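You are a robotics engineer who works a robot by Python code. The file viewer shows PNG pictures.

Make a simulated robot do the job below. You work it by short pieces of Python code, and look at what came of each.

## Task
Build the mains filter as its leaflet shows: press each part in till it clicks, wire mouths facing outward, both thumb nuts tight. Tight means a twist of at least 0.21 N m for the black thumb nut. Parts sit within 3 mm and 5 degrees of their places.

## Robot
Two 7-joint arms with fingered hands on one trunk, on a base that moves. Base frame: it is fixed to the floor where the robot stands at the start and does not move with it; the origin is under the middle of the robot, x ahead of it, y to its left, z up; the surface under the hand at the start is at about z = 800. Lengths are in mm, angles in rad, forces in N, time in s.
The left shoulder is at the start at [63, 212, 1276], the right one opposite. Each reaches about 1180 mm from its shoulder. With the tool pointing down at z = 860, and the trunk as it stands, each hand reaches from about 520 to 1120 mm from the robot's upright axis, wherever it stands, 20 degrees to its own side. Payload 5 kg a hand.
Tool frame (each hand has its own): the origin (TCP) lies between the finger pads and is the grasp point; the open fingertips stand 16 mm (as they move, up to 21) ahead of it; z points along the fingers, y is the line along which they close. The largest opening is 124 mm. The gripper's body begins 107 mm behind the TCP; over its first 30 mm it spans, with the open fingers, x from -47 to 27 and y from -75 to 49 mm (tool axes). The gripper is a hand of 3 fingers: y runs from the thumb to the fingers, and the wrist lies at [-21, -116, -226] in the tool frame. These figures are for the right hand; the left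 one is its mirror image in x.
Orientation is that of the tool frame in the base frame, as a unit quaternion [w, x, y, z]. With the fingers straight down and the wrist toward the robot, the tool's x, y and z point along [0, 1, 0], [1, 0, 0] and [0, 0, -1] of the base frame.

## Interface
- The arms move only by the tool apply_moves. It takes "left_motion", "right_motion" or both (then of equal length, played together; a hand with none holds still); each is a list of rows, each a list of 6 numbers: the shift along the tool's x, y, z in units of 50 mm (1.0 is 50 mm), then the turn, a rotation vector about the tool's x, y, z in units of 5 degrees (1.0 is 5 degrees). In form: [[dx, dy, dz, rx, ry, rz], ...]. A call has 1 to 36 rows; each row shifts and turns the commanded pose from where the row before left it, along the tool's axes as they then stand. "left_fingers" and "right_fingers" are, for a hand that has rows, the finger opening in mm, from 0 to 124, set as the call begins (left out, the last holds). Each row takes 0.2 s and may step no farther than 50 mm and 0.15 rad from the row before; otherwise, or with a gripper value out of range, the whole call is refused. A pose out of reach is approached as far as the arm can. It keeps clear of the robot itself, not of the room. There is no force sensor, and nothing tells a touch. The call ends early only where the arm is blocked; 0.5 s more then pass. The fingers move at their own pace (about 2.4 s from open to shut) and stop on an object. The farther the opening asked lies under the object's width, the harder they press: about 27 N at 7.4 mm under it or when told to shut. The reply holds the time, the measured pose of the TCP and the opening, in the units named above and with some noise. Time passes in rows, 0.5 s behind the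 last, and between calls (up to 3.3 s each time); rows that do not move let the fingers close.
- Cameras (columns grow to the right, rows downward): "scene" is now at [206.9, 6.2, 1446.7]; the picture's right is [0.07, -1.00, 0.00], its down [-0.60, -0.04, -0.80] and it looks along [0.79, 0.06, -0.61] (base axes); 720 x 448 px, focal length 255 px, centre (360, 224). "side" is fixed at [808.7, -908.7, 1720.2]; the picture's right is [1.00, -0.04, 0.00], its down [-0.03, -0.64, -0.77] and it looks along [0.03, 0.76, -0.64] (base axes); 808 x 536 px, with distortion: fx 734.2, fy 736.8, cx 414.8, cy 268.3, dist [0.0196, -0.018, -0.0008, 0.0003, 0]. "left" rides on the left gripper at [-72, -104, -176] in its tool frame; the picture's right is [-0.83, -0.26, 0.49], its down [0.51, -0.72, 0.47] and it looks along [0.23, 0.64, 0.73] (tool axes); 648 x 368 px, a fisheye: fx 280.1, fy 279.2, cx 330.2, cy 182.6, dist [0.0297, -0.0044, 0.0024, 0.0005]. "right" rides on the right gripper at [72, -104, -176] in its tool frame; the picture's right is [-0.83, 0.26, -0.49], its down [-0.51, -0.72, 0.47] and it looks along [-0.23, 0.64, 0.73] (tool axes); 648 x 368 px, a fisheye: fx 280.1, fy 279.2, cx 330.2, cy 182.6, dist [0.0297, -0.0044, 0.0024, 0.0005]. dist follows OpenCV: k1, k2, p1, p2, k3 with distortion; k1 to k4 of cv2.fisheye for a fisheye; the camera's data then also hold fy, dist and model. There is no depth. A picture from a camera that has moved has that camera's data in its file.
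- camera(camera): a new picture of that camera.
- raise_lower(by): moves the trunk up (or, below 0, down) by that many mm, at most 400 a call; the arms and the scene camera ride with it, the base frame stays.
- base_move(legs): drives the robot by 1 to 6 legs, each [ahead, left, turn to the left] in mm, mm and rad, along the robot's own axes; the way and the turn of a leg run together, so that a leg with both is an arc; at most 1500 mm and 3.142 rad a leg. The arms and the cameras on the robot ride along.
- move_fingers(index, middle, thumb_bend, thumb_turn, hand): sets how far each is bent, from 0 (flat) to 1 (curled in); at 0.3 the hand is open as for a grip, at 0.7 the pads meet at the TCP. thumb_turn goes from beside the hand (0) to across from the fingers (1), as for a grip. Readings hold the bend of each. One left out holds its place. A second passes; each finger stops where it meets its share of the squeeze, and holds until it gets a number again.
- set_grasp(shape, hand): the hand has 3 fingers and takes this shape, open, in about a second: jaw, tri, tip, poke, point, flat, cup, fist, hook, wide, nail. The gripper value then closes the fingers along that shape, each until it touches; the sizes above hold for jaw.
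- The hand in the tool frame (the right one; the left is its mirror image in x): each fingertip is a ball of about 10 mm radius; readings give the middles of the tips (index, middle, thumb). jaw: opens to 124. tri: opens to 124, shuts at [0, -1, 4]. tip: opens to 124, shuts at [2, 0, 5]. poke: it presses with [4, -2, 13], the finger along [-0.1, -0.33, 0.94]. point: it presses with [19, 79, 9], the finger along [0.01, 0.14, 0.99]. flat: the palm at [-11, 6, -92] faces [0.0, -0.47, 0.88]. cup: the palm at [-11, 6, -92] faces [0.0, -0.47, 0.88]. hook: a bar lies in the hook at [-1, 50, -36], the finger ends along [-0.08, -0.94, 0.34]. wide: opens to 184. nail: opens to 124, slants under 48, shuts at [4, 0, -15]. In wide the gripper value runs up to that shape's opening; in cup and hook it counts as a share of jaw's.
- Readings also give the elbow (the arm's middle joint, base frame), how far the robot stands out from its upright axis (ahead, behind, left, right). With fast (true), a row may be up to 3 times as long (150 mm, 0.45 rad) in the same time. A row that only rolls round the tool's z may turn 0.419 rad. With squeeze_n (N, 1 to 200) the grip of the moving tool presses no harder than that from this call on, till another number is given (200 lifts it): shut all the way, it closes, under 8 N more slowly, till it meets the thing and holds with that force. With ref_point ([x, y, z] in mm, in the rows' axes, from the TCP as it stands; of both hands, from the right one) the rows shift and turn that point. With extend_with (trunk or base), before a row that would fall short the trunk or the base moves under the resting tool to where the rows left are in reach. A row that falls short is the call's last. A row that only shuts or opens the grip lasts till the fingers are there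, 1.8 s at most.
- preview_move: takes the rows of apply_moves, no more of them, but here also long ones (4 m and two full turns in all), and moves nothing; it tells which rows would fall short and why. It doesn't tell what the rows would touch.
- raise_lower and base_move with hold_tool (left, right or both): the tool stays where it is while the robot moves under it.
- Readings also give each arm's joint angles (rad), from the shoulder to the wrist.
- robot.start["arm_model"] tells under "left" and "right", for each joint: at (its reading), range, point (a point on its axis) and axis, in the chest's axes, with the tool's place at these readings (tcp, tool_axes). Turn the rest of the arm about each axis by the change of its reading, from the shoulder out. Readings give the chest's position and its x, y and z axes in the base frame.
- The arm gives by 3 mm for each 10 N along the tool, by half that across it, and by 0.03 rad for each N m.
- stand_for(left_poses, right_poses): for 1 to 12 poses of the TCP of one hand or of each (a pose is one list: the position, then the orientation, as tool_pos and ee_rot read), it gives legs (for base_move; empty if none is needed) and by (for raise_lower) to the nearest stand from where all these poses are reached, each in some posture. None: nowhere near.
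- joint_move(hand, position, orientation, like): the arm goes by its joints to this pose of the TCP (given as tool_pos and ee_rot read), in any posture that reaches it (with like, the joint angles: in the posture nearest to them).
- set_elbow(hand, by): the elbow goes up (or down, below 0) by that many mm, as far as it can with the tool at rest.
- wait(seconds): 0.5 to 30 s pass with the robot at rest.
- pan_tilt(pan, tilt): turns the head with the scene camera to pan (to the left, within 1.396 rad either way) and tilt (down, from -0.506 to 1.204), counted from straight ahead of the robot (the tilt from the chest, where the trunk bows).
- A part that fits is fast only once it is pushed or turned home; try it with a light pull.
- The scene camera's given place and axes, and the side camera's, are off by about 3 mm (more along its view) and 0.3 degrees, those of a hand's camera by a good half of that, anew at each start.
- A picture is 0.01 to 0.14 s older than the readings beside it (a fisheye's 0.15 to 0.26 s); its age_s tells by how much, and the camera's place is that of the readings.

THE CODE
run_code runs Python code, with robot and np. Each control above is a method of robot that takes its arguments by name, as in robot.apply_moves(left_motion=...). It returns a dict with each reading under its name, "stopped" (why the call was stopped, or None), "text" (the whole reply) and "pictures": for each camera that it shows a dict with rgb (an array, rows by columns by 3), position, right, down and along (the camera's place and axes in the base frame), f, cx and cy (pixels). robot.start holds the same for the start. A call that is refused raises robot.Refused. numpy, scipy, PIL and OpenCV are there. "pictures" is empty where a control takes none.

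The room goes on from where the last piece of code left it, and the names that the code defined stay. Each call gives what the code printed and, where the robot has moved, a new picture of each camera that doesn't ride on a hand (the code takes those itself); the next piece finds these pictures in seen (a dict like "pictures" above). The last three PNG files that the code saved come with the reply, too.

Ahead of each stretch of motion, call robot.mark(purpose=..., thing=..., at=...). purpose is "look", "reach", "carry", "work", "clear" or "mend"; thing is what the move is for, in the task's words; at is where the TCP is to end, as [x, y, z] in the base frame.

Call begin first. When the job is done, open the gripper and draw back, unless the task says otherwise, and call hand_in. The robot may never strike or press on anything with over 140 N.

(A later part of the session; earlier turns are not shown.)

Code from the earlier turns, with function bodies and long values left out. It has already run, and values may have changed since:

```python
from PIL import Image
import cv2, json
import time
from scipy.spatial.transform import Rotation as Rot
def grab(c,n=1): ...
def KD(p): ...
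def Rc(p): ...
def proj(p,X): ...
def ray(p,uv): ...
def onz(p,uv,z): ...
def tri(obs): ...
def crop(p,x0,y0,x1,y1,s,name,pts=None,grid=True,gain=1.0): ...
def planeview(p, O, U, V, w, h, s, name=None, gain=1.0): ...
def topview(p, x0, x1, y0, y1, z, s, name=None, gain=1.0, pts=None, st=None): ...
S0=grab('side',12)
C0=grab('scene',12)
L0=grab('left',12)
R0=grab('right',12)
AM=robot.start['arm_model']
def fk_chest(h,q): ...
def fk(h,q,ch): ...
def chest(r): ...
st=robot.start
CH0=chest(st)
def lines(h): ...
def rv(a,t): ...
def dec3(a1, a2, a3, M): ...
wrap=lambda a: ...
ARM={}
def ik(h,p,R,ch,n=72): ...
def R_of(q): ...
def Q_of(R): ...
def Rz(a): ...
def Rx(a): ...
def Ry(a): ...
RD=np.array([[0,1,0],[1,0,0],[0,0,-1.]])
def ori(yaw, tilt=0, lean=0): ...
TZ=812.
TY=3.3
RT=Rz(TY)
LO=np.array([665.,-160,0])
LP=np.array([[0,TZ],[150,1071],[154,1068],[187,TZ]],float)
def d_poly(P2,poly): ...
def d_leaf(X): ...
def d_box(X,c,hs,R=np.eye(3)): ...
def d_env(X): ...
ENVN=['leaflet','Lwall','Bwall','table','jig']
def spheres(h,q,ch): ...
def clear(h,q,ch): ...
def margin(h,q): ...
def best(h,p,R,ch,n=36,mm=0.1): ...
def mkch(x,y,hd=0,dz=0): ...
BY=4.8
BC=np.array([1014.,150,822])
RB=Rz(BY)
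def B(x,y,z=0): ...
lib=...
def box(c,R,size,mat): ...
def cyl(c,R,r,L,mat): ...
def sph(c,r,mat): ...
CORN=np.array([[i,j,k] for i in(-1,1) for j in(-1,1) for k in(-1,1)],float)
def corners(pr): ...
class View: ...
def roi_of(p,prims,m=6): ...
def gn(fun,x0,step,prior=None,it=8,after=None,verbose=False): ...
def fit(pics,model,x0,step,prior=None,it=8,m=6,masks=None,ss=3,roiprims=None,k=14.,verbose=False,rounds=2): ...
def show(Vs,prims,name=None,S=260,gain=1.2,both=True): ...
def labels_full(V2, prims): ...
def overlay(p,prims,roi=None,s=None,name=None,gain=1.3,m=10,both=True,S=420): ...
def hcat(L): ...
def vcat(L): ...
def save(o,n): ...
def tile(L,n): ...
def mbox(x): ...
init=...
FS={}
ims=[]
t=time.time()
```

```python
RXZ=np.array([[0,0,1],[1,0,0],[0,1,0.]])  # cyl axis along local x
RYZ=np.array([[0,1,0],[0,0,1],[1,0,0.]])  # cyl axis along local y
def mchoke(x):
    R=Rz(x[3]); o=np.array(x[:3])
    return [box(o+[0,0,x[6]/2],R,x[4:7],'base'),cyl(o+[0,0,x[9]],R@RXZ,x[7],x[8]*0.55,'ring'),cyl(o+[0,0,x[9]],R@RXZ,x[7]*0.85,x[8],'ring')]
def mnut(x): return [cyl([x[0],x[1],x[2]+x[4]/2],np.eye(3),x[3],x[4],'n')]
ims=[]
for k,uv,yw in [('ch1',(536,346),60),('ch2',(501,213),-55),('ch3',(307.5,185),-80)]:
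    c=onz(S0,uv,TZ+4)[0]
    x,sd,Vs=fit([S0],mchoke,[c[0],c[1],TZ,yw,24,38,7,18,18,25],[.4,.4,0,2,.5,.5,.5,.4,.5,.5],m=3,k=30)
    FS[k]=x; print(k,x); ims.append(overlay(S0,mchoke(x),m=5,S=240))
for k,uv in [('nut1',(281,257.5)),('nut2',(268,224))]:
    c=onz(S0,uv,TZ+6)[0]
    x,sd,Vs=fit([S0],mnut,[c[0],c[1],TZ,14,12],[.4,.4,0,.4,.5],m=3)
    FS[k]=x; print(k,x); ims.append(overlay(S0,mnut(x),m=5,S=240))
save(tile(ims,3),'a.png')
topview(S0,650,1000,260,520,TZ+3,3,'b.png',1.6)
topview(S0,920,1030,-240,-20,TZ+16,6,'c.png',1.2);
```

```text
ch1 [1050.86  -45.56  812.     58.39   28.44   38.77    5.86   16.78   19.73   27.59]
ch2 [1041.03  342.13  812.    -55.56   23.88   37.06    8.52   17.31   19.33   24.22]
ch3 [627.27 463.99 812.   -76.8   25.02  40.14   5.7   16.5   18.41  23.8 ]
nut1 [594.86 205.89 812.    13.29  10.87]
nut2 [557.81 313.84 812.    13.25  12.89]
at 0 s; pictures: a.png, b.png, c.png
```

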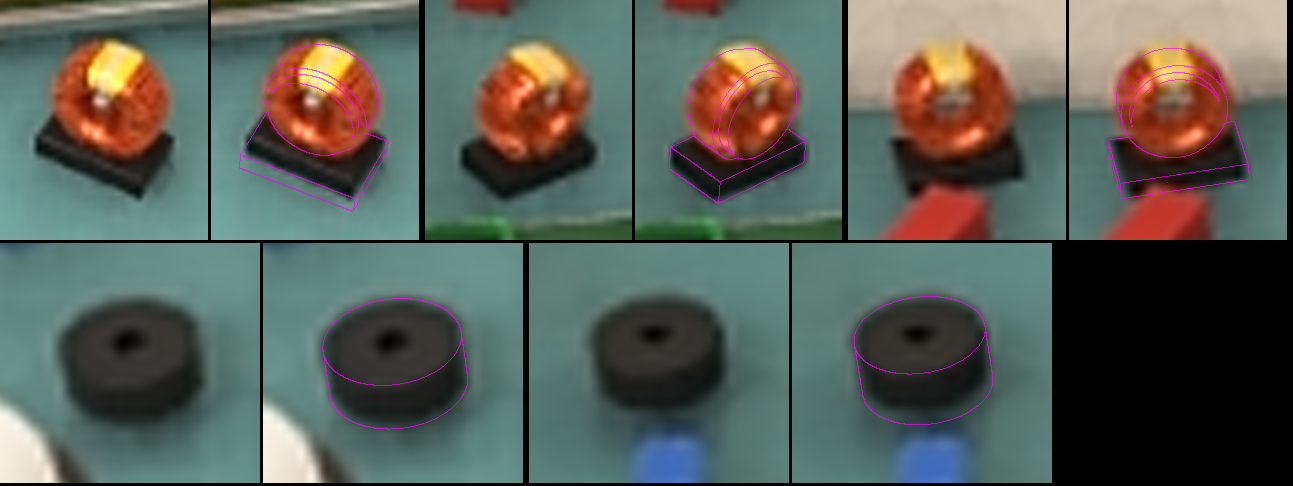

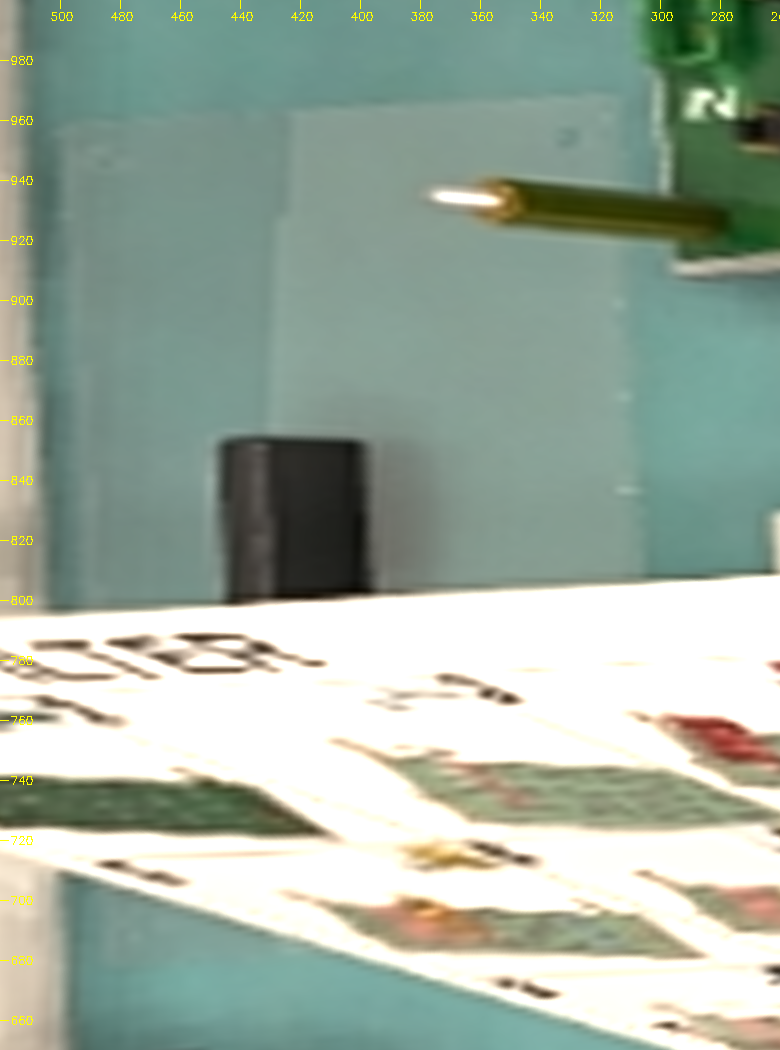

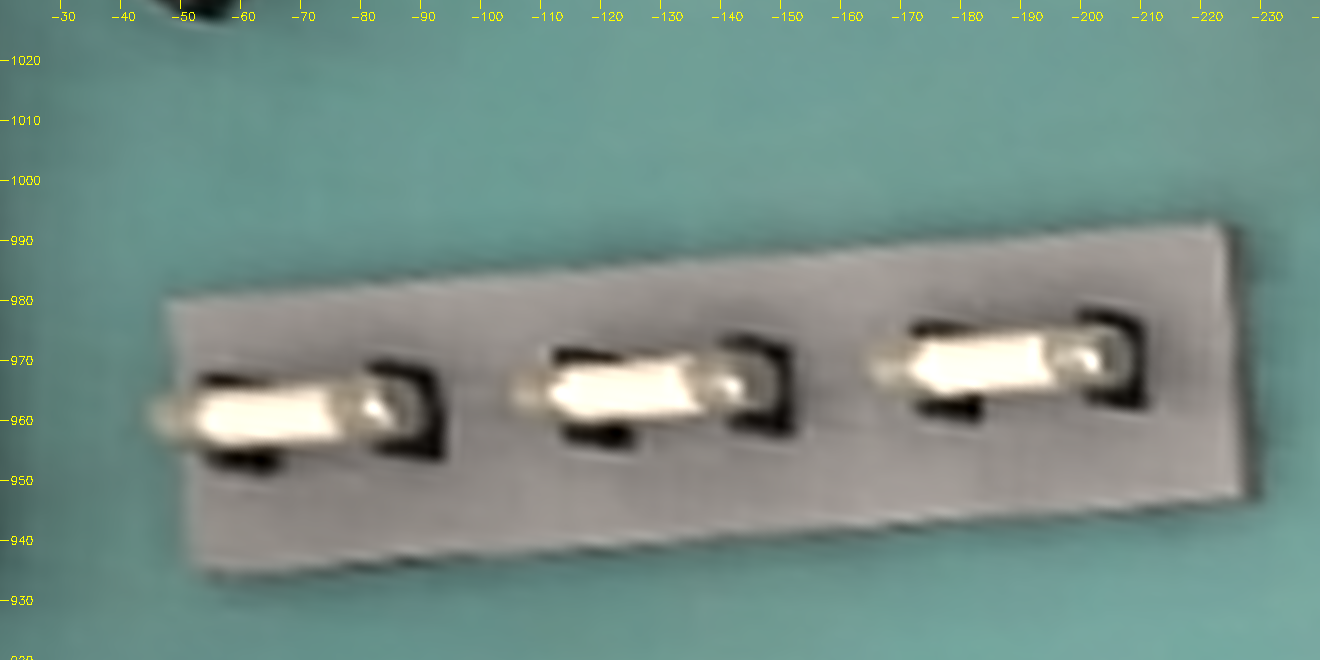

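```python
crop(S0,500,0,570,200,5,'a.png',gain=1.3); crop(C0,180,0,270,240,5,'b.png'); crop(L0,30,0,220,150,5,'c.png')
print(tri([(R0,(516.5,27)),(C0,(508.5,107))]))
print(tri([(R0,(591,131.5)),(C0,(631,108))]))
```

```text
(array([1179.98, -439.8 , 1237.03]), [array([-1.1, -0.9]), array([ 1.1, -0. ])])
(array([1192.12, -845.3 , 1236.34]), [array([-0.1, -0.7]), array([0.5, 0.4])])
at 0 s; pictures: a.png, b.png, c.png
```

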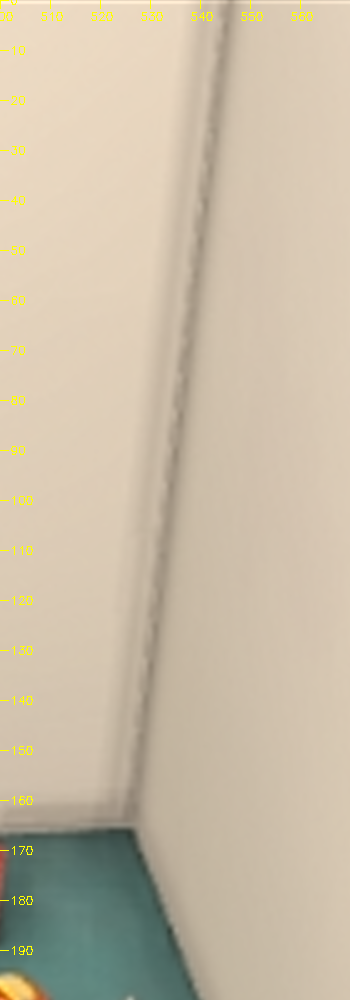

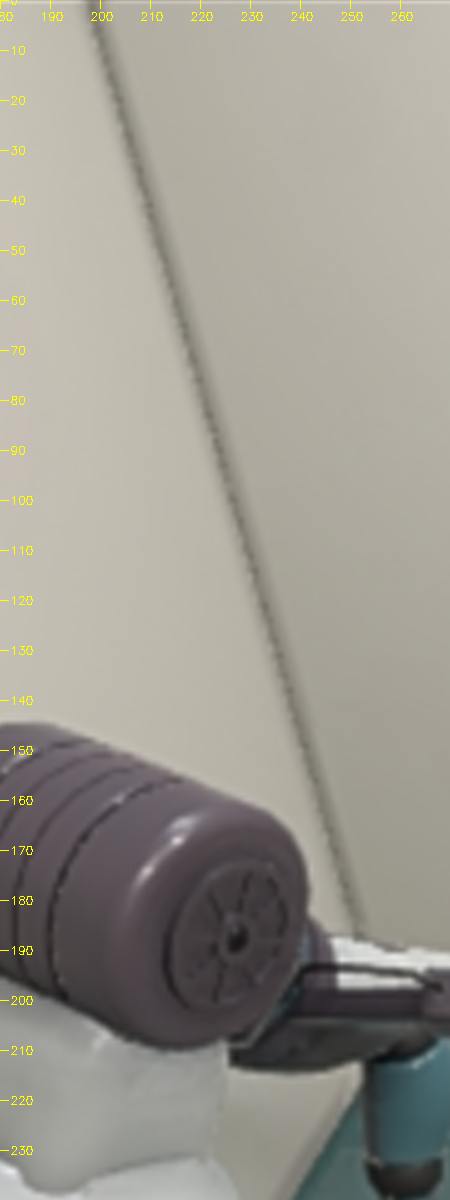

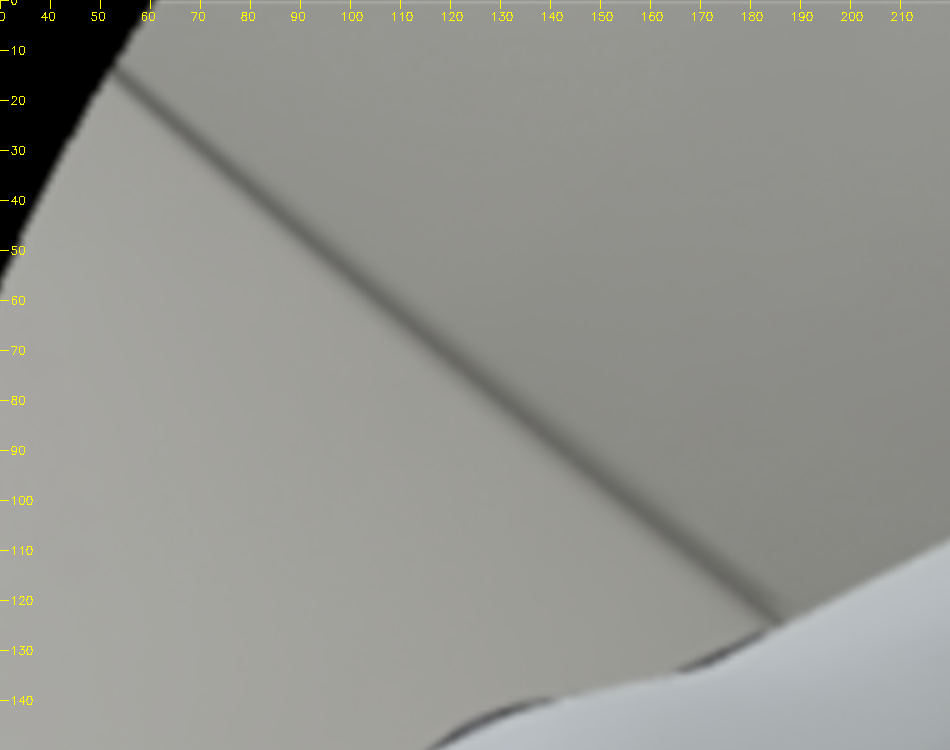

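```python
A=[];b=[]
for p,uvs in [(S0,[(545,0),(533,100),(527.5,155)]),(C0,[(197.5,0),(226.5,100),(251,185)]),(L0,[(53,14),(121,72),(185,124)])]:
    for uv in uvs:
        d=ray(p,uv)[0]; n=np.array([-d[1],d[0]]); n/=np.linalg.norm(n); A.append(n); b.append(n@p['position'][:2]); print(np.degrees(np.arctan2(d[1],d[0])).round(2),end=' ')
X=np.linalg.lstsq(np.array(A),np.array(b),rcond=None)[0]; print(X,np.array(A)@X-b, (np.r_[X,0]-LO)@RT)
print((np.array([[1180,-439.8,0],[1192,-845,0]])-LO)@RT)
```

```text
77.61 77.65 77.58 29.71 29.72 29.78 31.54 31.55 31.67 [1124.8   530.65] [ 0.12 -0.93  0.83  0.6   0.31 -0.62  0.42  0.37 -1.09] [498.79 663.04   0.  ]
[[ 498.04 -308.98    0.  ]
 [ 486.69 -714.2     0.  ]]
at 0 s; pictures: none, as the robot has not moved
```

```python
TY=3.05; RT=Rz(TY); WC=np.array([1125.,531,0])
def d_env(X):
    Y=(X-WC)@RT
    return np.stack([d_leaf(X), -Y[:,1]-2, -Y[:,0]-2, d_box(X,np.array([880,-700,400.]),np.array([310,1200,TZ-400]),RT), d_box(X,np.array([1075,-420,850.]),np.array([100,125,75]),RT)],1)
def fkv(h,qs,ch):
    d=ARM[h]; n=len(qs); R=np.tile(ch[1],(n,1,1)); t=np.tile(ch[0],(n,1)); pts=[];axs=[]
    for i in range(7):
        a=d['ax'][i]; p=d['pt'][i]; pts.append(R@p+t); axs.append(R@a)
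        Ri=rv(a,qs[:,i]-d['at'][i]); t=t+np.einsum('nij,nj->ni',R,p-Ri@p); R=R@Ri
    return R@np.array(AM[h]['tcp'])+t,R@d['T'],np.stack(pts,1),np.stack(axs,1)
SN=['wrist','wrist','neck','bulge','bulge','fore','fore','elbow','elbow','upper','upper','upper','flange','palm','palm','knuckle','cam','thumb','pip']
SR=np.array([50,50,52,79,79,52,58,66,66,75,72,68,40,38,38,33,24,22,22.])
def sphv(h,qs,ch):
    p,R,pts,axs=fkv(h,qs,ch); W=pts[:,5]; nz=lambda v:v/np.linalg.norm(v,axis=1)[:,None]
    f=nz(pts[:,4]-W); a7=nz(pts[:,6]-W); u=nz(pts[:,2]-pts[:,1]); sx=1 if h=='right' else -1; E=pts[:,3]; S=pts[:,1]
    return np.stack([W+axs[:,5]*22,W-axs[:,5]*22,W+f*70,W+f*150,W+f*190,W+f*280,W+f*350,E+axs[:,3]*20,E-axs[:,3]*20,S+u*150,S+u*260,S+u*370,W+a7*70,W+a7*120,p+R@[-10*sx,-10,-120],p+R@[-5*sx,15,-90],p+R@[72*sx,-104,-176],p+R@[0,-50,-90],p+R@[-4*sx,35,-35]],1)
def clearv(h,qs,ch,names=False,body=True):
    X=sphv(h,qs,ch); n=len(qs); D=d_env(X.reshape(-1,3)).reshape(n,len(SR),-1)-SR[None,:,None]
    D[:,-1,3]+=30; D[:,-4,1:3]+=8
    if body:
        Y=(X-ch[0])@ch[1]; db=np.minimum(np.linalg.norm(Y-[10,0,190],axis=2)-125,d_box(Y.reshape(-1,3),np.array([0,0,-200.]),np.array([40,70,200])).reshape(n,-1)-70)-SR; db[:,9]=99
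        D=np.concatenate([D,db[...,None]+15],2)
    F=D.reshape(n,-1); i=F.argmin(1); c=F[np.arange(n),i]
    if names: return c,[SN[k//D.shape[2]]+'/'+(ENVN+['body'])[k%D.shape[2]] for k in i]
    return c
def best(h,p,R,ch,n=48,mm=0.12):
    qs=ik(h,p,R,ch,n); qs=qs[margin(h,qs)>mm] if len(qs) else qs
    qs=qs[qs[:,3]>0.55]
    if not len(qs): return None
    c,nm=clearv(h,qs,ch,True); i=c.argmax(); return c[i],nm[i],qs[i],int((c>15).sum())
TG={}
def addT(n,p,opts): TG[n]=(np.array(p,float),opts)
addT('F3',B(-52,85,18),[(BY,15,0)]); addT('F2',B(0,85,18),[(BY,5,0)]); addT('F1',B(52,85,18),[(BY,0,0)])
addT('Y3',B(-52,-73,18),[(BY,15,0)]); addT('Y1',B(52,-73,18),[(BY,0,0)])
addT('fz1',(961,-66,832),[(4,15,0)]); addT('fz3',(970,-186,832),[(4,0,0)])
for k in ['red1','red2','red3','blue1','blue2','blue3','yel1','yel2','yel3','green','orange','ch1','ch2']:
    x=FS[k]; ys=[x[3],x[3]+180]+([x[3]+90,x[3]-90] if k[:4]=='blue' else [])
    addT(k,(x[0],x[1],832),[(y,t,0) for y in ys for t in (0,15)])
addT('ch3',(627,464,840),[(13,t,-20) for t in (0,15)])
addT('nut1',(595,206,828),[(y,0,0) for y in (0,-45,45,-90,90)]);addT('nut2',(558,314,828),[(y,0,0) for y in (0,-45,45,-90,90)])
addT('cov',(825,400,835),[(93,15,0),(93,25,0),(3,0,0)])
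def evalstand(s,h):
    ch=mkch(*s); o={}
    for k,(p,opts) in TG.items():
        bs=[(best(h,p,ori(*op),ch,36),op) for op in opts]; bs=[b for b in bs if b[0]]
        o[k]=max(bs,key=lambda b:min(b[0][0],40)+0.01*b[0][3]) if bs else None
    return o
t=time.time(); RES={}
print(' '*24+' '.join('%5s'%k[:5] for k in TG))
for s in [(x,y,hd,dz) for dz in (0,90) for x,y,hd in [(100,-100,0),(180,-100,0),(260,-100,0),(180,-200,0),(260,-200,0),(260,-200,20),(260,-30,0),(260,-100,-20)]]:
    for h in ['left','right']:
        o=evalstand(s,h); RES[s,h]=o
        print('%-22s%s '%(s,h[0])+' '.join('%5s'%('-' if v is None else '%.0f'%v[0][0]) for v in o.values()))
print(time.time()-t)
```

```text
F3    F2    F1    Y3    Y1   fz1   fz3  red1  red2  red3 blue1 blue2 blue3  yel1  yel2  yel3 green orang   ch1   ch2   ch3  nut1  nut2   cov
(100, -100, 0, 0)     l    35    24    20    27    13    24   -25    53    44   -42     6     4    63    47   -21    13    48    -4    30     -    18    45    59    35
(100, -100, 0, 0)     r     -     -     -    20    -3    22    12    53     -     -     5    29    63    38   -19    22    53   -38    37     -     -    42    59     -
(180, -100, 0, 0)     l    12    17     7    39    18    23   -27    53    44   -28     6    13    63    47   -21    24    42    -4    51    34    18    45    21    33
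(180, -100, 0, 0)     r     4   -13     -    39    18    24    12    53     -     -     6    29    63    34   -19    22    53   -15    58     -     -    42    59     -
(260, -100, 0, 0)     l   -15   -11     1    38    18    22   -28    53    44   -16     6    25    61    47   -21    24    11    -4    63    34    17    45    17    33
(260, -100, 0, 0)     r    34    31    23    39    18    23    12    53     -     -     6    29    63    31   -19    22    53    -6    58     -     -    42    51     -
(180, -200, 0, 0)     l    35    38    23    25    17    23   -27    53    44   -38     6    10    63    47   -21    24    53    -4    40    34    18    46    59    33
(180, -200, 0, 0)     r     -     -     -    29    12    24    12    53     -     -     6    29    63    38   -19    22    53   -40    44     -     -    42     -     -
(260, -200, 0, 0)     l    37    43    23    38    18    22   -27    53    44   -14     6    21    63    47   -21    24    21    -4    51    34    19    46    59    33
(260, -200, 0, 0)     r     -     -     -    39    18    23    12    53     -     -     6    29    31    30   -19    22    53   -40    58     -     -    42     -     -
(260, -200, 20, 0)    l    32    23    18    32    18    23   -26    53     5   -30     6    14    63    47   -21    24    53    -4    51    34    18    45    59    29
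(260, -200, 20, 0)    r    34    44    23    39    18    24    12    53     -     -     6    14    63    28   -19    22    53    -6    58     -     -    42    59   -25
(260, -30, 0, 0)      l   -30   -31   -31    38    18    23   -28    53     4   -22     6    17   -69    47   -21    24    53    -4    51    32     -     -    11    33
(260, -30, 0, 0)      r    34    44    23    39    18    23    12    53   -43     -     6    29    63    32   -19    22    53    -6    58     -    24    42    59   -23
(260, -100, -20, 0)   l    34    49    23    38    18    23   -29     3    44   -13     6    25    59    34   -21    24     -    -4    51    34    17     -    16    33
(260, -100, -20, 0)   r     -     -     -     3     -    24    12    53     -     -     6    29    50    36   -19    22    53   -40    58     -     -    42     -     -
(100, -100, 0, 90)    l    34    26    18    33    18    24   -25    53    44     -     6     7    42    47   -21    17    53    -4     4     -    18    45    59    36
(100, -100, 0, 90)    r     -     -     -    22     -    24    12    53     -     -    -0    29    63    38   -19    22    53   -34     -     -     -    42    59     -
(180, -100, 0, 90)    l    -4     4    23    38    18    22   -27    53    44   -29     6    15    63    47   -21    24    49    -4    51    34    18    45    59    33
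(180, -100, 0, 90)    r   -13     -     -    39    18    24    12    53     -     -     6    29    63    38   -19    22    53   -15    58     -     -    42    59     -
(260, -100, 0, 90)    l    -7    -2    11    38    18    22   -28    53    44   -13     6    25    61    47   -21    24    48    -4    51    34    18    45    18    33
(260, -100, 0, 90)    r    34    22    23    39    18    24    12    53     -     -     6    29    63    33   -19    22    53    -6    58     -     -    42    59     -
(180, -200, 0, 90)    l    39    42    23    33    18    23   -27    53    44   -39     6    13    63    47   -21    24    53    -4    51   -22    18    45    59    33
(180, -200, 0, 90)    r     -     -     -    31    -8    24    12    53     -     -     6    29    63    38   -19    22    53   -39    58     -     -    42    59     -
(260, -200, 0, 90)    l    35    43    23    38    18    22   -28    53    44   -24     6    24    53    47   -21    24    53    -4    51    34    18    45    59    33
(260, -200, 0, 90)    r     -     -     -    39    18    23    12    53     -     -     6    29    63    38   -19    22    53   -40    58     -     -    42     -     -
(260, -200, 20, 90)   l    36    29    23    38    18    23   -26    53     5   -38     6     2    42    47   -21    24    53    -4    51   -22    18    45    59    33
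(260, -200, 20, 90)   r    34    44    23    40    18    24    12    50     -     -     6    29    53    30   -19    22    53    -6    58     -     -    42    59     -
(260, -30, 0, 90)     l   -35   -36   -29    38    18    23   -28    53     4   -17     6    19    62    47   -21    24    53    -4    51    34    18    45    18    23
(260, -30, 0, 90)     r    34    44    23    39    18    23    12    53     -     -     6    29    63    35   -19    22    53    -6    58     -    25    42    59     -
(260, -100, -20, 90)  l    47    51    23    39    18    24   -29    53    44   -13     6    25    58    32   -21    24    18    -4    63    34    18    46    59    33
(260, -100, -20, 90)  r     -     -     -     3     -    24    12    53     -     -     6    29    63    38   -19    22    53   -40    58     -     -    42     1     -
16.411073207855225
at 0 s; pictures: none, as the robot has not moved
```

```python
crop(S0,0,370,200,536,5,'a.png',gain=1.6)
print('leg feet',onz(C0,[(435,415),(418,415),(267,412)],0))
print('gusset',onz(S0,[(411,361),(333,366.5),(399,265),(422,399.5),(401,238.5)],TZ+3))
def onplane(p,uv,O,n):
    d=ray(p,uv); return p['position']+d*(((np.array(O)-p['position'])@n)/(d@n))[:,None]
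g=onz(S0,(411,361),TZ+3)[0]
print(onplane(S0,(384,298),g,RT[:,1]))
print(tri([(S0,(376.5,125)),(C0,(282.3,199.7))]))
crop(S0,340,100,440,420,4,'b.png',gain=1.0);
```

```text
leg feet [[ 641.68 -318.3     0.  ]
 [ 636.01 -238.18    0.  ]
 [ 597.22  477.81    0.  ]]
gusset [[ 836.85  -71.69  815.  ]
 [ 707.55  -78.6   815.  ]
 [ 823.03  178.14  815.  ]
 [ 851.17 -154.29  815.  ]
 [ 829.11  260.98  815.  ]]
[[795.77 -73.88 960.01]]
(array([ 789.13,  261.43, 1073.08]), [array([ 0.3, -1.1]), array([0.4, 0.6])])
at 0 s; pictures: a.png, b.png
```

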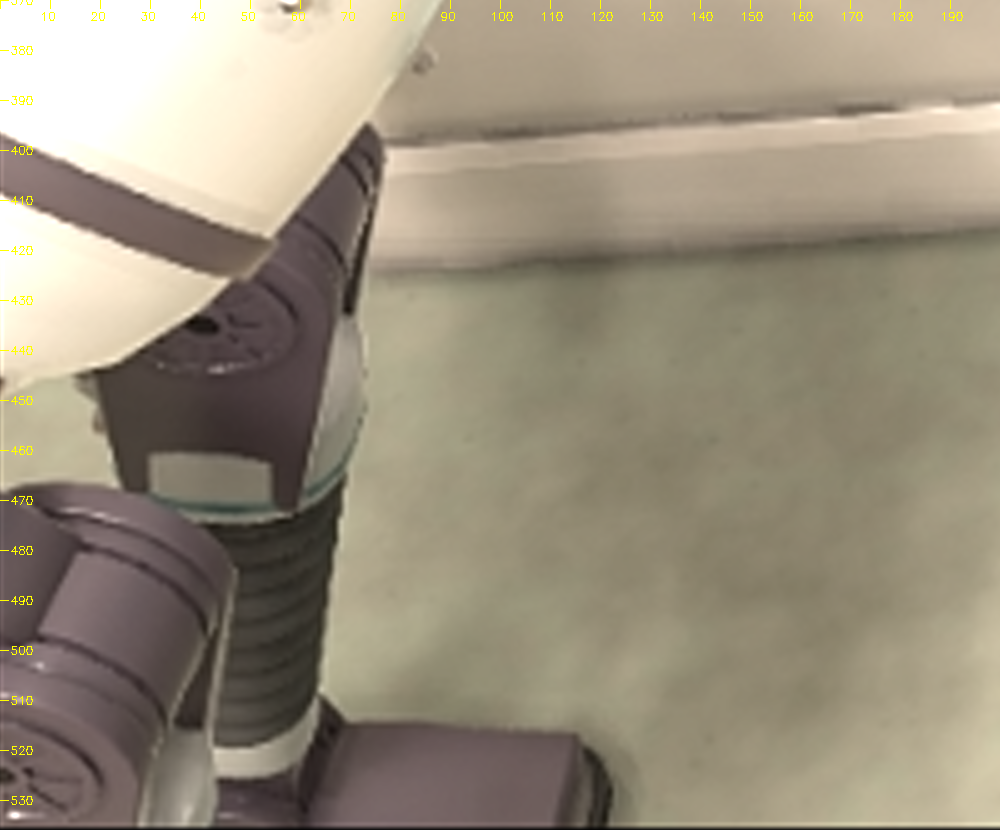

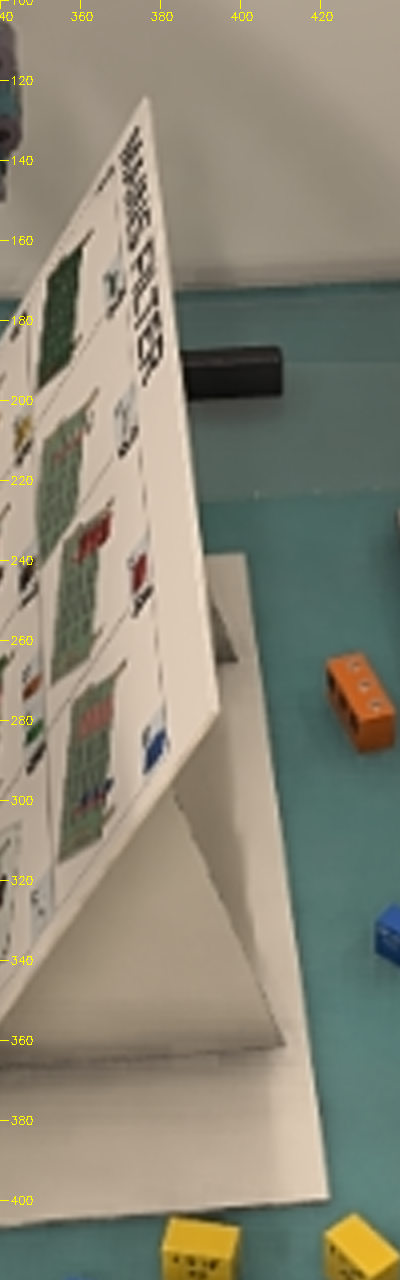

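```python
LO=np.array([665.5,-162,0]); SH=np.array([[0,TZ],[149,1073],[154,1070],[5,TZ]],float); GU=np.array([[0,TZ],[123,1025],[177,TZ]],float)
def d_prism(Y,poly,y0,y1):
    d2=d_poly(Y[:,[0,2]],poly); dy=np.maximum(y0-Y[:,1],Y[:,1]-y1)
    return np.where((d2<0)&(dy<0),np.maximum(d2,dy),np.hypot(np.maximum(d2,0),np.maximum(dy,0)))
def d_leaf(X):
    Y=(X-LO)@RT
    return np.minimum(d_prism(Y,SH,-2,419),np.minimum(d_prism(Y,GU,79,84),d_prism(Y,GU,329,334)))
print((np.array([[789,261.4,1073],[813,-150,1068],[837,-71.7,0],[823,178,0]])-LO)@RT)
def fb(b): return '-' if b is None else '%.0f(%s,n%d)'%(b[0],b[1][:4]+'/'+b[1].split('/')[1][:4],b[3])
for s in [(240,-200,0,0),(300,-200,0,0),(300,-160,-10,0),(300,-160,-10,90)]:
    ch=mkch(*s); print(s)
    for nm,p in [('F3',B(-52,85,18)),('L3',B(-52,-23,25)),('F2',B(0,85,18))]:
        print('  ',nm,[ (op,fb(best('left',p,ori(*op),ch))) for op in [(BY,0,0),(BY,8,0),(BY,12,0),(BY,0,30),(BY,6,25),(BY+180,0,0),(BY+180,8,0)]])
```

```text
[[ 145.85  416.23 1073.  ]
 [ 147.93    4.13 1068.  ]
 [ 176.06   81.05    0.  ]
 [ 175.37  331.14    0.  ]]
(240, -200, 0, 0)
   F3 [((4.8, 0, 0), '-21(wris/leaf,n0)'), ((4.8, 8, 0), '5(wris/leaf,n0)'), ((4.8, 12, 0), '23(wris/leaf,n12)'), ((4.8, 0, 30), '34(wris/leaf,n13)'), ((4.8, 6, 25), '32(wris/leaf,n9)'), ((184.8, 0, 0), '13(wris/Bwal,n0)'), ((184.8, 8, 0), '44(wris/Bwal,n18)')]
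   L3 [((4.8, 0, 0), '-22(neck/leaf,n0)'), ((4.8, 8, 0), '8(wris/leaf,n0)'), ((4.8, 12, 0), '25(wris/leaf,n8)'), ((4.8, 0, 30), '-18(neck/leaf,n0)'), ((4.8, 6, 25), '0(wris/leaf,n0)'), ((184.8, 0, 0), '7(wris/Bwal,n0)'), ((184.8, 8, 0), '38(wris/Bwal,n12)')]
   F2 [((4.8, 0, 0), '27(wris/leaf,n8)'), ((4.8, 8, 0), '55(wris/leaf,n16)'), ((4.8, 12, 0), '63(pip//tabl,n18)'), ((4.8, 0, 30), '50(bulg/leaf,n10)'), ((4.8, 6, 25), '53(bulg/leaf,n16)'), ((184.8, 0, 0), '-37(wris/Bwal,n0)'), ((184.8, 8, 0), '-6(wris/Bwal,n0)')]
(300, -200, 0, 0)
   F3 [((4.8, 0, 0), '-19(wris/leaf,n0)'), ((4.8, 8, 0), '5(wris/leaf,n0)'), ((4.8, 12, 0), '20(wris/leaf,n8)'), ((4.8, 0, 30), '31(wris/leaf,n10)'), ((4.8, 6, 25), '25(wris/leaf,n12)'), ((184.8, 0, 0), '12(wris/Bwal,n0)'), ((184.8, 8, 0), '44(wris/Bwal,n20)')]
   L3 [((4.8, 0, 0), '-21(wris/leaf,n0)'), ((4.8, 8, 0), '7(wris/leaf,n0)'), ((4.8, 12, 0), '24(wris/leaf,n10)'), ((4.8, 0, 30), '-9(neck/leaf,n0)'), ((4.8, 6, 25), '6(wris/leaf,n0)'), ((184.8, 0, 0), '6(wris/Bwal,n0)'), ((184.8, 8, 0), '37(wris/Bwal,n14)')]
   F2 [((4.8, 0, 0), '30(wris/leaf,n8)'), ((4.8, 8, 0), '56(wris/leaf,n8)'), ((4.8, 12, 0), '63(pip//tabl,n12)'), ((4.8, 0, 30), '56(bulg/leaf,n17)'), ((4.8, 6, 25), '62(pip//tabl,n19)'), ((184.8, 0, 0), '-39(wris/Bwal,n0)'), ((184.8, 8, 0), '-8(wris/Bwal,n0)')]
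(300, -160, -10, 0)
   F3 [((4.8, 0, 0), '-16(wris/leaf,n0)'), ((4.8, 8, 0), '7(wris/leaf,n0)'), ((4.8, 12, 0), '21(wris/leaf,n14)'), ((4.8, 0, 30), '31(wris/leaf,n10)'), ((4.8, 6, 25), '24(neck/leaf,n17)'), ((184.8, 0, 0), '13(wris/Bwal,n0)'), ((184.8, 8, 0), '44(wris/Bwal,n24)')]
   L3 [((4.8, 0, 0), '-20(wris/leaf,n0)'), ((4.8, 8, 0), '8(wris/leaf,n0)'), ((4.8, 12, 0), '24(wris/leaf,n8)'), ((4.8, 0, 30), '-7(neck/leaf,n0)'), ((4.8, 6, 25), '10(neck/leaf,n0)'), ((184.8, 0, 0), '6(wris/Bwal,n0)'), ((184.8, 8, 0), '37(wris/Bwal,n22)')]
   F2 [((4.8, 0, 0), '31(wris/leaf,n11)'), ((4.8, 8, 0), '57(wris/leaf,n14)'), ((4.8, 12, 0), '63(pip//tabl,n14)'), ((4.8, 0, 30), '63(neck/leaf,n22)'), ((4.8, 6, 25), '62(pip//tabl,n22)'), ((184.8, 0, 0), '-38(wris/Bwal,n0)'), ((184.8, 8, 0), '-7(wris/Bwal,n0)')]
(300, -160, -10, 90)
   F3 [((4.8, 0, 0), '-15(wris/leaf,n0)'), ((4.8, 8, 0), '14(wris/leaf,n0)'), ((4.8, 12, 0), '29(wris/leaf,n14)'), ((4.8, 0, 30), '30(wris/leaf,n12)'), ((4.8, 6, 25), '24(wris/leaf,n18)'), ((184.8, 0, 0), '13(wris/Bwal,n0)'), ((184.8, 8, 0), '46(wris/Bwal,n31)')]
   L3 [((4.8, 0, 0), '-17(wris/leaf,n0)'), ((4.8, 8, 0), '10(wris/leaf,n0)'), ((4.8, 12, 0), '25(wris/leaf,n8)'), ((4.8, 0, 30), '-6(wris/leaf,n0)'), ((4.8, 6, 25), '11(wris/leaf,n0)'), ((184.8, 0, 0), '7(wris/Bwal,n0)'), ((184.8, 8, 0), '37(wris/Bwal,n20)')]
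   F2 [((4.8, 0, 0), '36(wris/leaf,n12)'), ((4.8, 8, 0), '65(wris/leaf,n18)'), ((4.8, 12, 0), '63(pip//tabl,n18)'), ((4.8, 0, 30), '63(wris/leaf,n17)'), ((4.8, 6, 25), '62(pip//tabl,n22)'), ((184.8, 0, 0), '-38(wris/Bwal,n0)'), ((184.8, 8, 0), '-6(wris/Bwal,n0)')]
at 0 s; pictures: none, as the robot has not moved
```

```python
import itertools
SOCK={'F':85,'CX':31,'L':-23,'CY':-73}
ROW={1:52,2:0,3:-52}
def pair(h,ch,pp,pyaw,sp,syaw,axes=(0,),tilts=(0,12),leans=(0,-15,15),sym=True):
    out=[]
    for ax,tl,ln in itertools.product(axes,tilts,leans):
        a=[best(h,pp,ori(pyaw+ax+f,tl,ln),ch,36) for f in (0,180)]; b=[best(h,sp,ori(syaw+ax+f,tl,ln),ch,36) for f in (0,180)]
        for i in (0,1):
            for j in (0,1):
                if a[i] and b[j] and (sym or i==j):
                    out.append((min(a[i][0],b[j][0],30)-0.4*tl-0.15*abs(ln),min(a[i][0],b[j][0]),wrapd(pyaw+ax+180*i),wrapd(syaw+ax+180*j),tl,ln))
    return max(out) if out else None
wrapd=lambda a:round((a+180)%360-180)
def fp(o): return '      -      ' if o is None else '%3.0f[%d>%d t%d l%d]'%o[1:]
t=time.time()
for s in [(250,-200,0,0),(300,-190,-8,0),(300,-230,0,0)]:
    ch=mkch(*s); print(s)
    for k,col,z,axes in [('red1','F',16,(0,)),('red2','F',16,(0,)),('red3','F',16,(0,)),('blue1','CY',15,(0,90)),('blue2','CY',15,(0,90)),('blue3','CY',15,(0,90)),('yel1','CX',18,(0,)),('yel2','CX',18,(0,)),('yel3','CX',18,(0,)),('ch1','L',26,(0,90)),('ch2','L',26,(0,90)),('ch3','L',26,(0,90))]:
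        x=FS[k]; print('  %6s'%k,[fp(pair('left',ch,[x[0],x[1],TZ+z],x[3],B(ROW[r],SOCK[col],z),BY,axes,leans=(0,-20,20))) for r in (1,2,3)])
    for k,yb,sy in [('orange',-122,BY+90),('green',122,BY+90),('green',122,BY-90)]:
        x=FS[k]; print('  %6s'%k,fp(pair('left',ch,[x[0],x[1],TZ+16],x[3],B(0,yb,16),sy,(0,90),sym=False)))
print(time.time()-t)
```

```text
(250, -200, 0, 0)
    red1 [' 23[-149>5 t0 l-20]', ' 49[-149>5 t12 l0]', ' 49[-149>-175 t12 l0]']
    red2 [' 23[157>5 t0 l0]', ' 49[157>5 t12 l0]', ' 49[157>-175 t12 l0]']
    red3 [' 23[-12>5 t0 l-20]', ' 19[-12>5 t0 l-20]', ' 19[-12>-175 t0 l-20]']
   blue1 [' 57[138>-85 t0 l-20]', ' 42[138>-85 t0 l0]', ' 42[138>95 t0 l0]']
   blue2 [' 32[75>-85 t0 l-20]', ' 32[75>-85 t0 l-20]', ' 37[-15>-175 t12 l-20]']
   blue3 [' 57[-80>-85 t0 l-20]', ' 56[-80>-85 t0 l0]', ' 58[-80>-85 t0 l0]']
    yel1 [' 21[9>5 t0 l-20]', ' 34[-171>5 t12 l0]', ' 34[-171>-175 t12 l0]']
    yel2 [' 17[77>5 t0 l-20]', ' 26[77>5 t12 l-20]', ' 26[77>-175 t12 l-20]']
    yel3 [' 21[37>5 t0 l0]', ' 28[-143>5 t0 l0]', ' 42[-143>-175 t12 l0]']
     ch1 [' 38[-32>95 t0 l20]', ' 34[-32>-85 t0 l0]', ' 34[-32>95 t0 l0]']
     ch2 [' 42[34>95 t0 l20]', ' 42[34>-85 t0 l0]', ' 42[34>-85 t0 l0]']
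     ch3 [' 18[13>-85 t0 l-20]', ' 18[13>-85 t0 l-20]', ' 18[13>95 t0 l-20]']
  orange  40[-164>-85 t0 l0]
   green  56[-142>-85 t0 l-15]
   green  26[128>5 t0 l0]
(300, -190, -8, 0)
    red1 [' -9[-149>5 t12 l20]', ' -9[-149>5 t12 l20]', ' -9[-149>5 t12 l20]']
    red2 [' 23[157>5 t0 l0]', ' 37[-23>5 t0 l-20]', ' 49[157>-175 t12 l0]']
    red3 [' 23[-12>5 t0 l-20]', ' 30[-12>5 t0 l-20]', ' 19[-12>-175 t0 l-20]']
   blue1 [' 57[138>-85 t0 l-20]', ' 51[138>-85 t0 l0]', ' 51[138>95 t0 l0]']
   blue2 [' 32[75>-85 t0 l-20]', ' 35[165>5 t0 l20]', ' 37[-15>-175 t12 l-20]']
   blue3 [' 57[-80>-85 t0 l-20]', ' 58[-80>-85 t0 l0]', ' 58[-80>-85 t0 l0]']
    yel1 [' 21[9>5 t0 l-20]', ' 31[9>5 t0 l-20]', ' 38[9>-175 t12 l-20]']
    yel2 [' 21[77>5 t0 l-20]', ' 31[77>5 t0 l-20]', ' 24[77>-175 t12 l-20]']
    yel3 [' 21[-143>5 t0 l0]', ' 33[-143>5 t0 l0]', ' 47[-143>-175 t12 l0]']
     ch1 [' 42[-32>95 t0 l20]', ' 50[-32>-85 t0 l0]', ' 50[-32>95 t0 l0]']
     ch2 [' 42[34>95 t0 l20]', ' 42[34>-85 t0 l0]', ' 42[34>95 t0 l0]']
     ch3 [' 18[13>-85 t0 l-20]', ' 18[13>-85 t0 l-20]', ' 18[13>95 t0 l-20]']
  orange  42[-164>-85 t0 l0]
   green -20[-142>-85 t0 l15]
   green -20[-142>95 t0 l15]
(300, -230, 0, 0)
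    red1 ['  2[-149>5 t0 l0]', '  2[-149>5 t0 l0]', '  2[-149>-175 t0 l0]']
    red2 [' 23[157>5 t0 l0]', ' 29[-23>5 t0 l-20]', ' 49[157>-175 t12 l0]']
    red3 [' 23[-12>5 t0 l-20]', ' 29[-12>5 t0 l-20]', ' 19[-12>-175 t0 l-20]']
   blue1 [' 57[138>-85 t0 l-20]', ' 51[138>-85 t0 l0]', ' 51[138>-85 t0 l0]']
   blue2 [' 32[75>-85 t0 l-20]', ' 32[75>-85 t0 l-20]', ' 37[-15>-175 t12 l-20]']
   blue3 [' 57[-80>-85 t0 l-20]', ' 58[-80>-85 t0 l0]', ' 58[-80>-85 t0 l0]']
    yel1 [' 21[9>5 t0 l-20]', ' 28[9>5 t0 l-20]', ' 38[9>-175 t12 l-20]']
    yel2 [' 21[77>5 t0 l-20]', ' 26[77>5 t0 l-20]', ' 33[77>-175 t12 l-20]']
    yel3 [' 21[-143>5 t0 l0]', ' 30[-143>5 t0 l0]', ' 46[-143>-175 t12 l0]']
     ch1 [' 42[-32>95 t0 l20]', ' 42[-32>-85 t0 l0]', ' 42[-32>95 t0 l0]']
     ch2 [' 42[34>95 t0 l20]', ' 42[34>-85 t0 l0]', ' 42[34>95 t0 l0]']
     ch3 [' 18[13>-85 t0 l-20]', ' 18[13>-85 t0 l-20]', ' 18[13>95 t0 l-20]']
  orange  42[-164>-85 t0 l0]
   green  21[-142>-85 t0 l0]
   green  21[-142>95 t0 l0]
33.3910551071167
at 0 s; pictures: none, as the robot has not moved
```

```python
ch=mkch(250,-200,0,85)
def listp(nm,p,R,ch,h='left',cmin=15,n=36):
    qs=ik(h,p,R,ch,n); qs=qs[margin(h,qs)>0.05]; c=clearv(h,qs,ch); E=fkv(h,qs,ch)[2][:,3]
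    print(nm)
    for sg in (-1,1):
        idx=np.where((c>cmin)&(np.sign(qs[:,5])==sg))[0]; idx=idx[np.argsort(qs[idx,2])]
        for i in (idx[[0,len(idx)//2,-1]] if len(idx)>2 else idx): print('   ',qs[i],'%.0f'%c[i],E[i].round(0))
listp('fz1',[961,-66,832],ori(4,15),ch)
listp('F3',B(-52,85,18),ori(BY,12),ch)
listp('F3 180',B(-52,85,18),ori(BY+180,6),ch)
listp('F1',B(52,85,18),ori(BY,0),ch)
listp('CY2',B(0,-73,18),ori(BY-90,0),ch)
listp('red1',[604,-113,830],ori(31,0),ch)
listp('red1',[604,-113,830],ori(-149,0),ch)
listp('red2',[624,393,830],ori(-22,0),ch)
listp('high',[800,50,1130],ori(0,0),ch)
listp('high',[800,50,1130],ori(0,-30),ch)
```

```text
fz1
    [ 2.11  0.51 -2.4   1.71  1.04 -0.73  1.62] 22 [ 744.  224. 1389.]
    [ 2.01  0.59 -2.23  1.71  1.   -0.85  1.52] 22 [ 727.  257. 1346.]
    [ 2.11  0.51 -2.4   1.71 -2.11  0.73 -1.52] 22 [ 744.  224. 1389.]
    [ 2.01  0.59 -2.23  1.71 -2.14  0.85 -1.62] 22 [ 727.  257. 1346.]
F3
    [ 2.17  0.98 -2.48  1.65  1.09 -0.53  1.11] 22 [ 599.  398. 1385.]
    [-0.97  2.16  0.67  1.65  1.09 -0.53  1.11] 22 [ 599.  397. 1385.]
    [ 2.14 -0.16  2.42  1.65 -1.05 -0.72 -1.77] 20 [ 789.  -42. 1407.]
    [ 2.17  0.98 -2.48  1.65 -2.05  0.53 -2.03] 22 [ 599.  398. 1385.]
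    [-0.97  2.16  0.67  1.65 -2.05  0.53 -2.03] 22 [ 599.  397. 1385.]
    [ 2.14 -0.16  2.42  1.65  2.09  0.72  1.37] 20 [ 789.  -42. 1407.]
F3 180
    [ 2.04  0.65 -2.45  1.14  2.25 -1.36 -2.86] 37 [ 710.  283. 1356.]
    [-1.1   2.49  0.69  1.14  2.25 -1.36 -2.86] 37 [ 710.  283. 1356.]
    [ 2.03 -0.1   2.42  1.14 -2.43 -1.28  2.58] 31 [ 793.  -14. 1356.]
    [ 2.04  0.65 -2.45  1.14 -0.89  1.36  0.28] 37 [ 710.  283. 1356.]
    [-1.1   2.49  0.69  1.14 -0.89  1.36  0.28] 37 [ 710.  283. 1356.]
    [ 2.03 -0.1   2.42  1.14  0.71  1.28 -0.56] 31 [ 793.  -14. 1356.]
F1
    [ 2.06  0.9  -2.38  1.46  0.82 -0.42  1.33] 23 [ 631.  372. 1358.]
    [-1.08  2.24  0.77  1.46  0.82 -0.42  1.33] 23 [ 631.  372. 1358.]
    [ 2.08 -0.13  2.42  1.46 -0.84 -0.7  -1.86] 23 [ 792.  -25. 1379.]
    [ 2.06  0.9  -2.38  1.46 -2.32  0.42 -1.81] 23 [ 631.  372. 1358.]
    [-1.08  2.24  0.77  1.46 -2.32  0.42 -1.81] 23 [ 631.  372. 1358.]
    [ 2.08 -0.13  2.42  1.46  2.31  0.7   1.28] 23 [ 792.  -25. 1379.]
CY2
    [ 1.96  0.72 -2.25  1.21  2.69 -0.77 -1.66] 57 [ 692.  306. 1327.]
    [ 1.71 -0.34  1.77  1.21 -1.   -1.71 -2.46] 42 [ 757. -114. 1226.]
    [ 2.04 -0.15  2.44  1.21 -1.56 -1.32 -2.58] 40 [ 792.  -34. 1360.]
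    [ 2.05  0.65 -2.45  1.21 -0.21  0.74  1.34] 54 [ 710.  284. 1356.]
    [ 1.61 -0.35  1.59  1.21  2.29  1.79  0.74] 25 [ 743. -118. 1189.]
    [ 2.04 -0.15  2.44  1.21  1.58  1.32  0.56] 40 [ 792.  -34. 1360.]
red1
    [ 1.73  0.39 -2.36  2.42  0.51 -1.86  2.83] 30 [ 745.  171. 1222.]
    [ 0.2   0.42 -0.82  2.42 -0.55 -1.83  1.26] 30 [241. 183. 918.]
    [-0.02  0.18 -0.6   2.42 -0.69 -1.63  0.98] 30 [142.  77. 918.]
    [ 1.84  0.27 -2.47  2.42 -2.55  1.78 -0.16] 30 [ 772.  119. 1265.]
    [ 0.33  0.52 -0.95  2.42  2.69  1.91 -1.73] 30 [300. 224. 931.]
    [-0.02  0.18 -0.6   2.42  2.46  1.63 -2.16] 30 [142.  77. 918.]
red1
red2
Traceback (most recent call last):
  File "code16", line 17, in <module>
    listp('high',[800,50,1130],ori(0,0),ch)
    ~~~~~^^^^^^^^^^^^^^^^^^^^^^^^^^^^^^^^^^
  File "code16", line 4, in listp
    qs=ik(h,p,R,ch,n); qs=qs[margin(h,qs)>0.05]; c=clearv(h,qs,ch); E=fkv(h,qs,ch)[2][:,3]
                                                   ~~~~~~^^^^^^^^^
  File "code12", line 19, in clearv
    X=sphv(h,qs,ch); n=len(qs); D=d_env(X.reshape(-1,3)).reshape(n,len(SR),-1)-SR[None,:,None]
                                  ~~~~~~~~~~~~~~~~~~~~~~~~~~~~~~^^^^^^^^^^^^^^
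ValueError: cannot reshape array of size 0 into shape (0,19,newaxis)
at 0 s; pictures: none, as the robot has not moved
```

```python
def pathclear(h,qs,ch,verbose=True):
    c,nm=clearv(h,qs,ch,True); p,R,pts,_=fkv(h,qs,ch)
    # fingertips / held part
    tips=np.stack([p+R@np.array(v,float) for v in ([0,0,10],[0,35,4],[0,-35,4])],1)
    ct=d_env(tips.reshape(-1,3)).min(1).reshape(len(qs),-1).min(1)-12
    if verbose:
        for i in np.unique(np.r_[np.linspace(0,len(qs)-1,7).astype(int),c.argmin()]): print('  ',i,p[i].round(0),'E',pts[i,3].round(0),'%.0f'%c[i],nm[i],'tips %.0f'%ct[i])
    return c,ct
q0=np.array(st['left_joint angles']); q0r=np.array(st['right_joint angles'])
for s in np.linspace(0,1,6):
    c_=mkch(250*s,-200*s,0,85); print(s,clearv('left',q0[None],c_,True),clearv('right',q0r[None],c_,True),d_leaf(fk('left',q0,c_)[0][None]+np.array([[0,0,-16],[72,0,-16],[-72,0,-16]])))
def cands(h,p,R,ch,n=144,mm=0.08):
    qs=ik(h,p,R,ch,n)
    if not len(qs): return qs,np.zeros(0)
    qs=qs[margin(h,qs)>mm]
    if not len(qs): return qs,np.zeros(0)
    return qs,clearv(h,qs,ch)
for z in (832,900,940):
    qs,c=cands('left',[961,-66,z],ori(4,14),ch)
    m=(qs[:,5]<0)&(qs[:,2]<0)&(qs[:,0]>0)&(c>5); print(z); 
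    for q,cc in sorted(zip(qs[m].tolist(),c[m]),key=lambda a:a[0][2])[::2]: print('  ',np.array(q),round(cc))
i=np.abs(qs-[2.1,.5,-2.3,1.7,1,-.8,1.55]).sum(1).argmin(); q1=qs[i]; print(q1)
pathclear('left',np.linspace(q0,q1,40),ch);
```

```text
0.0 (array([2.27]), ['elbow/Lwall']) (array([114.]), ['upper/body']) [142.69  80.25 205.13]
0.2 (array([44.87]), ['elbow/Lwall']) (array([114.]), ['upper/body']) [101.18  43.77 163.62]
0.4 (array([66.77]), ['pip/leaflet']) (array([114.]), ['upper/body']) [ 60.26  44.11 122.11]
0.6000000000000001 (array([72.72]), ['pip/leaflet']) (array([114.]), ['upper/body']) [36.89 78.02 80.6 ]
0.8 (array([97.85]), ['pip/leaflet']) (array([114.]), ['upper/body']) [ 58.62 121.59  43.98]
1.0 (array([74.91]), ['bulge/leaflet']) (array([114.]), ['upper/body']) [ 99.14 167.48  43.91]
832
   [ 2.14  0.49 -2.45  1.72  1.01 -0.71  1.68] 18
   [ 2.09  0.53 -2.36  1.72  0.99 -0.77  1.63] 18
   [ 2.03  0.58 -2.27  1.72  0.98 -0.82  1.57] 18
   [ 1.97  0.62 -2.18  1.72  0.96 -0.88  1.52] 18
   [ 1.91  0.65 -2.08  1.72  0.93 -0.94  1.47] 15
   [ 1.83  0.68 -1.98  1.72  0.91 -0.99  1.42] 6
900
   [ 2.27  0.5  -2.47  1.8   1.11 -0.72  1.63] 46
   [ 2.22  0.55 -2.39  1.8   1.1  -0.79  1.59] 46
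   [ 2.17  0.6  -2.3   1.8   1.08 -0.85  1.54] 46
   [ 2.11  0.64 -2.21  1.8   1.05 -0.91  1.5 ] 46
   [ 2.04  0.67 -2.11  1.8   1.03 -0.97  1.45] 46
   [ 1.96  0.7  -2.    1.8   1.   -1.03  1.41] 47
   [ 1.88  0.73 -1.89  1.8   0.97 -1.09  1.36] 47
   [ 1.79  0.75 -1.78  1.8   0.94 -1.15  1.32] 43
   [ 1.7   0.76 -1.66  1.8   0.91 -1.21  1.27] 33
   [ 1.61  0.76 -1.54  1.8   0.87 -1.26  1.22] 22
   [ 1.52  0.75 -1.42  1.8   0.83 -1.31  1.18] 12
940
   [ 2.35  0.51 -2.48  1.84  1.19 -0.73  1.59] 78
   [ 2.3   0.56 -2.4   1.84  1.17 -0.8   1.55] 78
   [ 2.25  0.6  -2.31  1.84  1.14 -0.86  1.51] 78
   [ 2.18  0.65 -2.22  1.84  1.12 -0.93  1.47] 78
   [ 2.11  0.68 -2.12  1.84  1.09 -0.99  1.43] 78
   [ 2.04  0.72 -2.01  1.84  1.06 -1.05  1.39] 78
   [ 1.95  0.74 -1.9   1.84  1.03 -1.12  1.35] 78
   [ 1.87  0.76 -1.79  1.84  1.   -1.18  1.31] 78
   [ 1.77  0.77 -1.67  1.84  0.96 -1.24  1.27] 67
   [ 1.68  0.77 -1.55  1.84  0.93 -1.29  1.23] 57
   [ 1.59  0.77 -1.43  1.84  0.89 -1.35  1.18] 46
   [ 1.5   0.75 -1.31  1.84  0.85 -1.41  1.13] 33
   [ 1.41  0.73 -1.19  1.84  0.81 -1.46  1.08] 20
   [ 1.33  0.7  -1.08  1.84  0.76 -1.51  1.03] 8
[ 2.25  0.6  -2.31  1.84  1.14 -0.86  1.51]
   0 [ 900.   46. 1126.] E [559. 199. 993.] 75 bulge/leaflet tips 64
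   6 [ 937.  -95. 1159.] E [ 625.  201. 1049.] 52 fore/leaflet tips 108
   10 [ 938. -176. 1161.] E [ 661.  204. 1091.] 46 fore/leaflet tips 108
   13 [ 932. -224. 1150.] E [ 684.  207. 1125.] 52 elbow/leaflet tips 110
   19 [ 915. -280. 1104.] E [ 717.  214. 1196.] 67 elbow/leaflet tips 118
   26 [ 909. -270. 1029.] E [ 736.  227. 1283.] 98 thumb/leaflet tips 90
   32 [ 925. -201.  972.] E [ 736.  241. 1358.] 61 thumb/leaflet tips 87
   39 [961. -66. 940.] E [ 716.  262. 1442.] 78 wrist/leaflet tips 104
at 0 s; pictures: none, as the robot has not moved
```

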